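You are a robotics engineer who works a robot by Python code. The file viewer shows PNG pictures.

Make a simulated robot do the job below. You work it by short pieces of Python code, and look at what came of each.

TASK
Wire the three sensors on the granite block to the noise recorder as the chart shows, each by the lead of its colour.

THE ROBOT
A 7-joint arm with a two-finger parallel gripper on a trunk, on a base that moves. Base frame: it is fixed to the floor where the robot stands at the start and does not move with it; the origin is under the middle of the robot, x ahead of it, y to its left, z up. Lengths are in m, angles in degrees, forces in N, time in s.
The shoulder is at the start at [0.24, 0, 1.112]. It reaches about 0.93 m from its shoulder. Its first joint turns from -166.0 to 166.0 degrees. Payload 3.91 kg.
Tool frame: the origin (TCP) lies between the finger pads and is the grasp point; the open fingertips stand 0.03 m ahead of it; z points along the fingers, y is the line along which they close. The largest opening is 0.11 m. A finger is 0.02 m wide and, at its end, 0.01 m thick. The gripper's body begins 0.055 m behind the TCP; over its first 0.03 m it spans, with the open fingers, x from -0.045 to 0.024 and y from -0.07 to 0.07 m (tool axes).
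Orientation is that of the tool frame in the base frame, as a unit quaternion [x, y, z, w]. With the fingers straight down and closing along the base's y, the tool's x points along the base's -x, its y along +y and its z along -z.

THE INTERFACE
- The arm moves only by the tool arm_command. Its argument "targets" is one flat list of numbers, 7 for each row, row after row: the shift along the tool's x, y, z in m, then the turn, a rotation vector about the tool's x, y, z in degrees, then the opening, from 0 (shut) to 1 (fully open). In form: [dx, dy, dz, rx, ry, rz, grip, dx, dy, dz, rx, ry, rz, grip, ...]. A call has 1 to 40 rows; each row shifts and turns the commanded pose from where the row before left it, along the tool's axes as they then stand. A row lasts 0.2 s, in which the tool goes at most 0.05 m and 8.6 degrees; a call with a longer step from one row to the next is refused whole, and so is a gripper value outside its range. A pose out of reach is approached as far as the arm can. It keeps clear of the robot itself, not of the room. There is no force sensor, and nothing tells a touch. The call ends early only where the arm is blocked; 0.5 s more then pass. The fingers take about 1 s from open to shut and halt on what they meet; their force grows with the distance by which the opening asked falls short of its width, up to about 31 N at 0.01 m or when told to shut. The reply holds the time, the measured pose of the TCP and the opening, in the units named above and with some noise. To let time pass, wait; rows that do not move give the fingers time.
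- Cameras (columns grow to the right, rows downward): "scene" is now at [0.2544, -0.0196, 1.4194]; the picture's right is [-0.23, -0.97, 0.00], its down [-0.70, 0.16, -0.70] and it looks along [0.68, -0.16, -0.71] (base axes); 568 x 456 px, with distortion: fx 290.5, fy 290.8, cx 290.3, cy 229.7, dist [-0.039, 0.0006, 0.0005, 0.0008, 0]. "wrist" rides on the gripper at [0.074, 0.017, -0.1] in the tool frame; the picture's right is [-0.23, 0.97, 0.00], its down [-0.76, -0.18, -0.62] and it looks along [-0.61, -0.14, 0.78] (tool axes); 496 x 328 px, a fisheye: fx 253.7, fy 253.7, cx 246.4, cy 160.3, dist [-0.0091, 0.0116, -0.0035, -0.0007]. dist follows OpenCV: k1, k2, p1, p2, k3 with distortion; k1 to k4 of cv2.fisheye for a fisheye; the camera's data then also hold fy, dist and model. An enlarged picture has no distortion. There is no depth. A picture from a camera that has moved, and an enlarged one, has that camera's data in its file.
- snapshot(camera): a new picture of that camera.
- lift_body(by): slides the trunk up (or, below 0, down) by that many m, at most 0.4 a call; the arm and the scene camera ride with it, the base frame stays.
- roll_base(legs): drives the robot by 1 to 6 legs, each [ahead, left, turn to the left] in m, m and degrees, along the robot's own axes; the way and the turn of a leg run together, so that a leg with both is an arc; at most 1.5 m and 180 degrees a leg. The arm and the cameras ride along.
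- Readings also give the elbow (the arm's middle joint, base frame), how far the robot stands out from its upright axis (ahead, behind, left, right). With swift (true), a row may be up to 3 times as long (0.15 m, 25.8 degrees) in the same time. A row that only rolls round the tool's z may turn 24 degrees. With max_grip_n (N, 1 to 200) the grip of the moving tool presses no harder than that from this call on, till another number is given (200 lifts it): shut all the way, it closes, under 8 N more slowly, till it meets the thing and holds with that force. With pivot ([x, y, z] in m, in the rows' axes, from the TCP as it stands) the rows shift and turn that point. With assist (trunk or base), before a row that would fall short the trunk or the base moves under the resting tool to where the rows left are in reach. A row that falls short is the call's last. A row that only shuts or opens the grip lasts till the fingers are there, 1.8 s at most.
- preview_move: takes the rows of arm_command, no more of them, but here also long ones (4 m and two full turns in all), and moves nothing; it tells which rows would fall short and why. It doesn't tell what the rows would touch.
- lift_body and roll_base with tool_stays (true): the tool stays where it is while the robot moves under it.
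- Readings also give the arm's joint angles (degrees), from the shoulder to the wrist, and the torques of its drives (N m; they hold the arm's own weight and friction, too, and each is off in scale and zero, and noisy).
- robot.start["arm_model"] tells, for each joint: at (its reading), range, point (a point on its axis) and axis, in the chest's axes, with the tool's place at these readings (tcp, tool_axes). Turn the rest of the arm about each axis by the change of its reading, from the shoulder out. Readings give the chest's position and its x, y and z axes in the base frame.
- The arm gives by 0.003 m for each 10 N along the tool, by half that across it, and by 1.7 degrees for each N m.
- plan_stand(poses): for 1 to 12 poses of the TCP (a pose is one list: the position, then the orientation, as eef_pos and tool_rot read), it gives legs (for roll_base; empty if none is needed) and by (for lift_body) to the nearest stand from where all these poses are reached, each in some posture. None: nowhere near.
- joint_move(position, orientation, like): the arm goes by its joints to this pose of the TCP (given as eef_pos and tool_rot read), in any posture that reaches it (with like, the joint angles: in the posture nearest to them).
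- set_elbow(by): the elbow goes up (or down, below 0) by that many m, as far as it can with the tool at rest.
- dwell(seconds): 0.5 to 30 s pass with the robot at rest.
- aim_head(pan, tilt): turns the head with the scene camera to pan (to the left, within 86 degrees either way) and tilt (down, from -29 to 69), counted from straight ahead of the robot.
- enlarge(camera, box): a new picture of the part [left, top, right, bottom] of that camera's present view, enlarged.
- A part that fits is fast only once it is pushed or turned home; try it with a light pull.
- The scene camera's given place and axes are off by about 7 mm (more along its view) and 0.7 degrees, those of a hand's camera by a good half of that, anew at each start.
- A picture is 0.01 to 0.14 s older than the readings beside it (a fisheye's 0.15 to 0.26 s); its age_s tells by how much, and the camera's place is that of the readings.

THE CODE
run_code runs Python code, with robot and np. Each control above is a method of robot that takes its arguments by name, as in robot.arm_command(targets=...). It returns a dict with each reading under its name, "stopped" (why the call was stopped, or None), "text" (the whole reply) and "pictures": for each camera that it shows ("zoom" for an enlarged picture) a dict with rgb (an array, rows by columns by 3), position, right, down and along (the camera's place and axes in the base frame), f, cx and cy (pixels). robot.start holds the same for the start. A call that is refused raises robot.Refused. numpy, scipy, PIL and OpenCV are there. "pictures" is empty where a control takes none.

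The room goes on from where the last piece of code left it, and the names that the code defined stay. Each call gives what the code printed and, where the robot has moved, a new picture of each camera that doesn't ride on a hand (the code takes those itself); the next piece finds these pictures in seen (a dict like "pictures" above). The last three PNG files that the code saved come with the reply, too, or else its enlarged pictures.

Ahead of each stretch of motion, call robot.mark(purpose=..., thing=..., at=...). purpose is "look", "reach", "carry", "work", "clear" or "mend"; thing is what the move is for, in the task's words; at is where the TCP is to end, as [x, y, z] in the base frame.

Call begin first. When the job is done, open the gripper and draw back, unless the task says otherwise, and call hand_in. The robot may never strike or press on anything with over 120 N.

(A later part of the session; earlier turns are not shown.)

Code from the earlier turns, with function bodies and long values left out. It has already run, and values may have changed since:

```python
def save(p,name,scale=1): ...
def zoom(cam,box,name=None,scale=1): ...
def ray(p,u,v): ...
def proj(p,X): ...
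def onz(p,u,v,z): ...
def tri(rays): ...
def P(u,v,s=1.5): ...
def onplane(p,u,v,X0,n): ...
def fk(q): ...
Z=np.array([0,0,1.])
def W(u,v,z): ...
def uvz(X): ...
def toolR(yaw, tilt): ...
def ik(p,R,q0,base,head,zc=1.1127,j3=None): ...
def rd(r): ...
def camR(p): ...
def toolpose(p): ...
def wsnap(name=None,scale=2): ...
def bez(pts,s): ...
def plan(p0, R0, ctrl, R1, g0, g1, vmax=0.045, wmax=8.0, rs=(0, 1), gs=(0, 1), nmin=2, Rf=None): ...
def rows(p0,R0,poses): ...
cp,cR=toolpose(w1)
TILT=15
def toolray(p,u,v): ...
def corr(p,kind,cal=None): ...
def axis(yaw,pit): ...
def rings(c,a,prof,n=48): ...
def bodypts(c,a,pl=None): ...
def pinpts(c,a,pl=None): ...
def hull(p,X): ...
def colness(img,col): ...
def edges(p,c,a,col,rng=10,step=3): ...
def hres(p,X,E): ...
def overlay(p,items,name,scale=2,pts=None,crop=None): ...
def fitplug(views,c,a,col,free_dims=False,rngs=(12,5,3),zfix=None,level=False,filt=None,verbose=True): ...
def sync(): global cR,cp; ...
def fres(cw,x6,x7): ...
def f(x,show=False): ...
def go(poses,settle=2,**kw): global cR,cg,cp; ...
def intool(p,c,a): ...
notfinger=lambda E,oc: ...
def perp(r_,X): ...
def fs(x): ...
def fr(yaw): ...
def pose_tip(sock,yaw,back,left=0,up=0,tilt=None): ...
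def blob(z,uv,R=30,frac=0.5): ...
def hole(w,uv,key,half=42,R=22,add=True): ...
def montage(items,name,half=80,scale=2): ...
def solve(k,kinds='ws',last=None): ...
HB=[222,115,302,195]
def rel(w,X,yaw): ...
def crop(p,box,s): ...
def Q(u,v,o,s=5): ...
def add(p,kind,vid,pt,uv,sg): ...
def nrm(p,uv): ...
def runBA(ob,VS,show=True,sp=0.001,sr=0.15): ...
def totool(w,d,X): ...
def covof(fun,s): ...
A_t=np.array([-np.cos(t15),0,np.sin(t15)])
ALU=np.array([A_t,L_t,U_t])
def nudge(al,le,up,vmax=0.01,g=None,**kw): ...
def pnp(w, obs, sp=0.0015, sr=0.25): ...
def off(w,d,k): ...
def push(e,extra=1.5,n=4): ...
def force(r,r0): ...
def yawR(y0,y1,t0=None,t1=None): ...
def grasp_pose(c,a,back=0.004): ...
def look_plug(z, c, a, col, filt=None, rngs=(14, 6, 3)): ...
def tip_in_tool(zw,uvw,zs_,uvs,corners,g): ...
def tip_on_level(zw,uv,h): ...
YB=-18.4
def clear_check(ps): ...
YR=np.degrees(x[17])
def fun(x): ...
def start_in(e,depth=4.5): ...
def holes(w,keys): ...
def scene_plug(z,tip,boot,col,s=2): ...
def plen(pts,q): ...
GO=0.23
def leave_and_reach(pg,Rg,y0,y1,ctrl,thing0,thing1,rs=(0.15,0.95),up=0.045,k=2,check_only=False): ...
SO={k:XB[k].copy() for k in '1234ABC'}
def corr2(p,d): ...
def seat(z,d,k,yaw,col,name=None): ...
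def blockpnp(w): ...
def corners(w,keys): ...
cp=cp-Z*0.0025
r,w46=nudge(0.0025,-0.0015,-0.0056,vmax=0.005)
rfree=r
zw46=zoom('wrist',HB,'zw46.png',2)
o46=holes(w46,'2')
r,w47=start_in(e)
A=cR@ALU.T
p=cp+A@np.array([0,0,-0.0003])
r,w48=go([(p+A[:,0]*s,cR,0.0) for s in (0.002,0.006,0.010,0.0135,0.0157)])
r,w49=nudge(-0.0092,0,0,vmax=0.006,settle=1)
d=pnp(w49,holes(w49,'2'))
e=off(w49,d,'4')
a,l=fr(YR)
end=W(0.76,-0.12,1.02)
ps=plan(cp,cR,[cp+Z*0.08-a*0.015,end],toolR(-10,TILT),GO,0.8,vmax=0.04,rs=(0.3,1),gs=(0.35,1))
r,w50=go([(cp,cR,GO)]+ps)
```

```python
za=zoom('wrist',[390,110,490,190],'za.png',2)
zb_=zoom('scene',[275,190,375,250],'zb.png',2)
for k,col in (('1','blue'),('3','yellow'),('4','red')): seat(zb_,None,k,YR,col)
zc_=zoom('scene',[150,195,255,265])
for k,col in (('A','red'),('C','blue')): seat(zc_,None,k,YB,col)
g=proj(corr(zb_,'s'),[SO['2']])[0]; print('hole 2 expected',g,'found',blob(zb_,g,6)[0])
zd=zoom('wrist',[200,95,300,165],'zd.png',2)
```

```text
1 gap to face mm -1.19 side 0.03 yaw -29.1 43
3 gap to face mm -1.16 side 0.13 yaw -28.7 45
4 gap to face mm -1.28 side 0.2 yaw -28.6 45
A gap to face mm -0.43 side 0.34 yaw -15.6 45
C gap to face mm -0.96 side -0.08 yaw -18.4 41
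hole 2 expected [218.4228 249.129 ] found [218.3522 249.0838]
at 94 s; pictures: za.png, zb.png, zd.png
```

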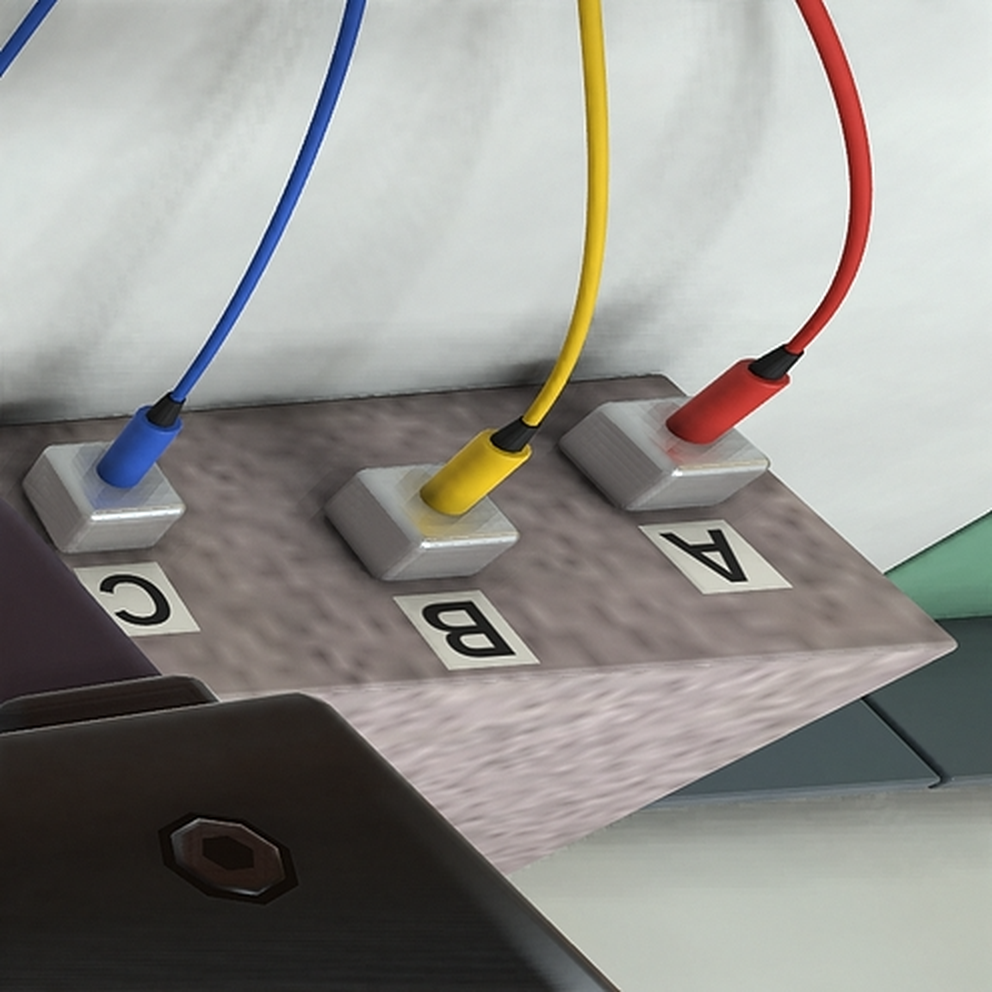

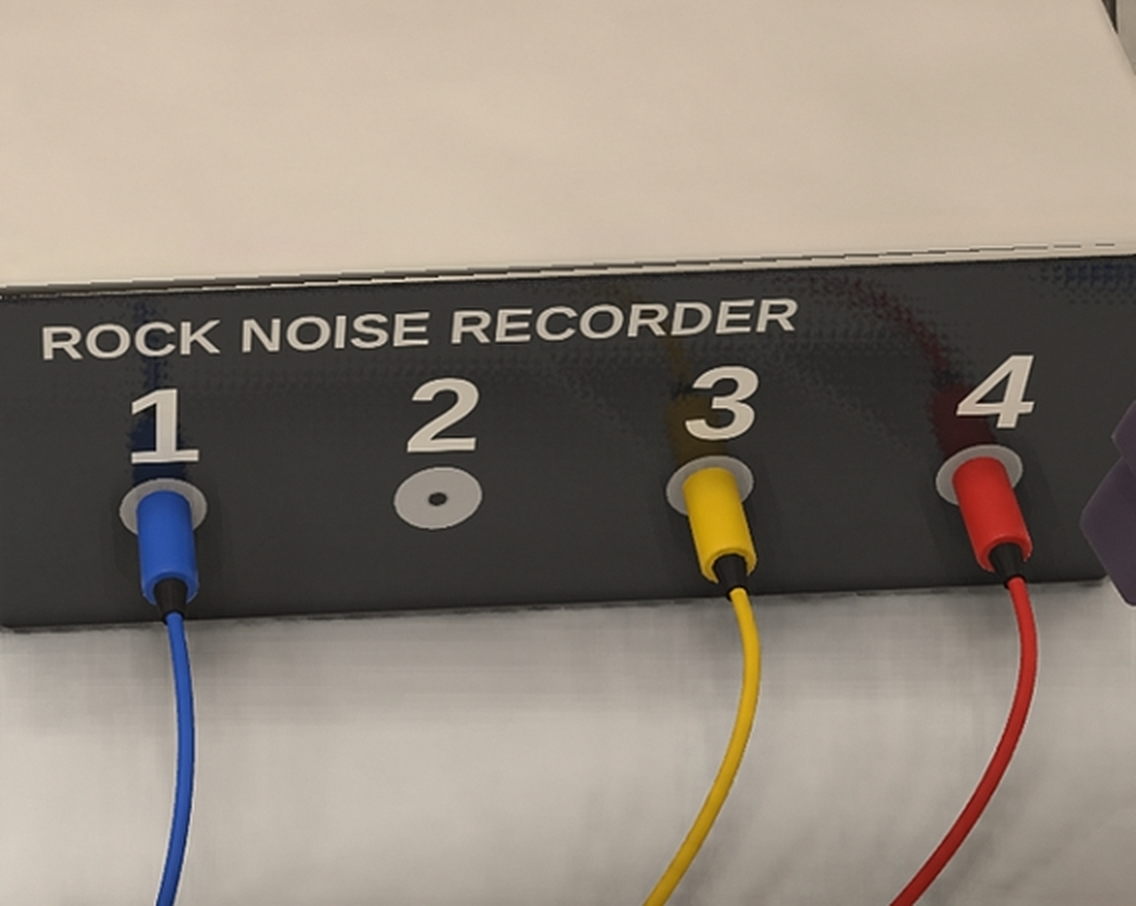

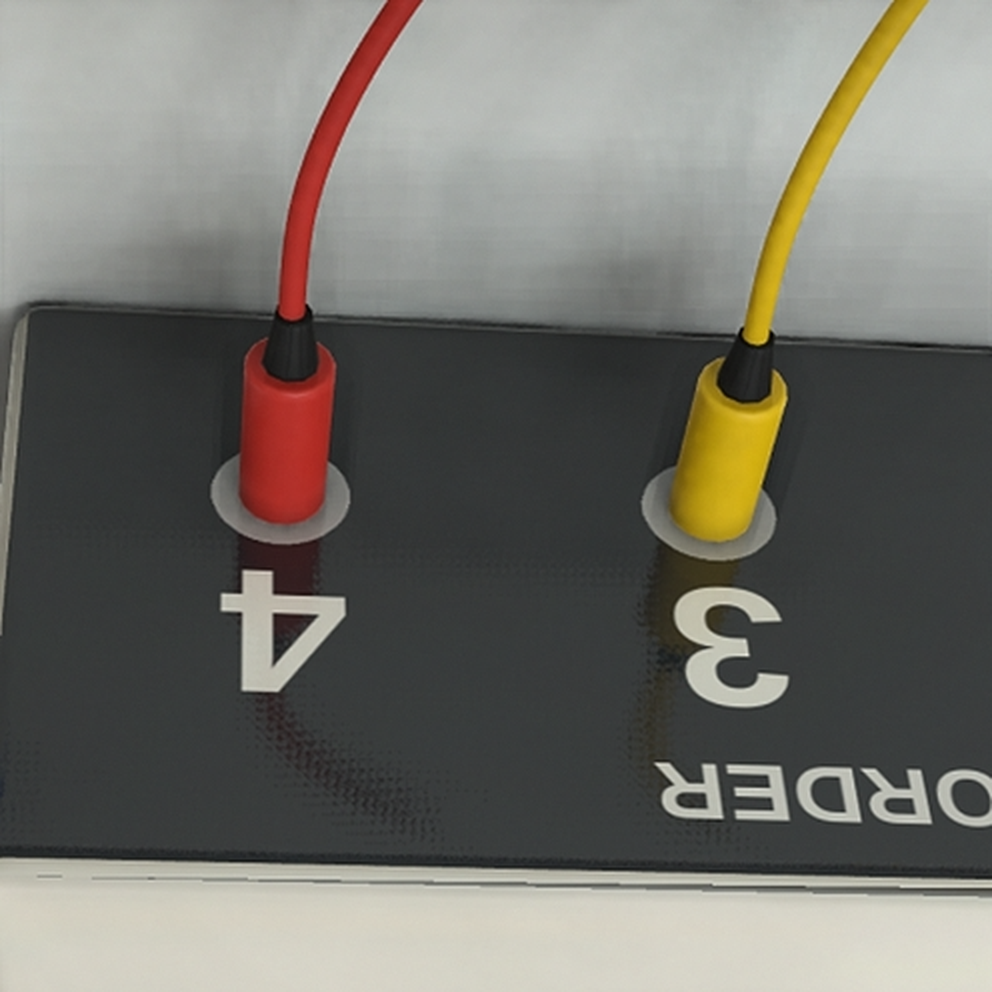

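Request:
hand_in()

```text
Handed in.
```

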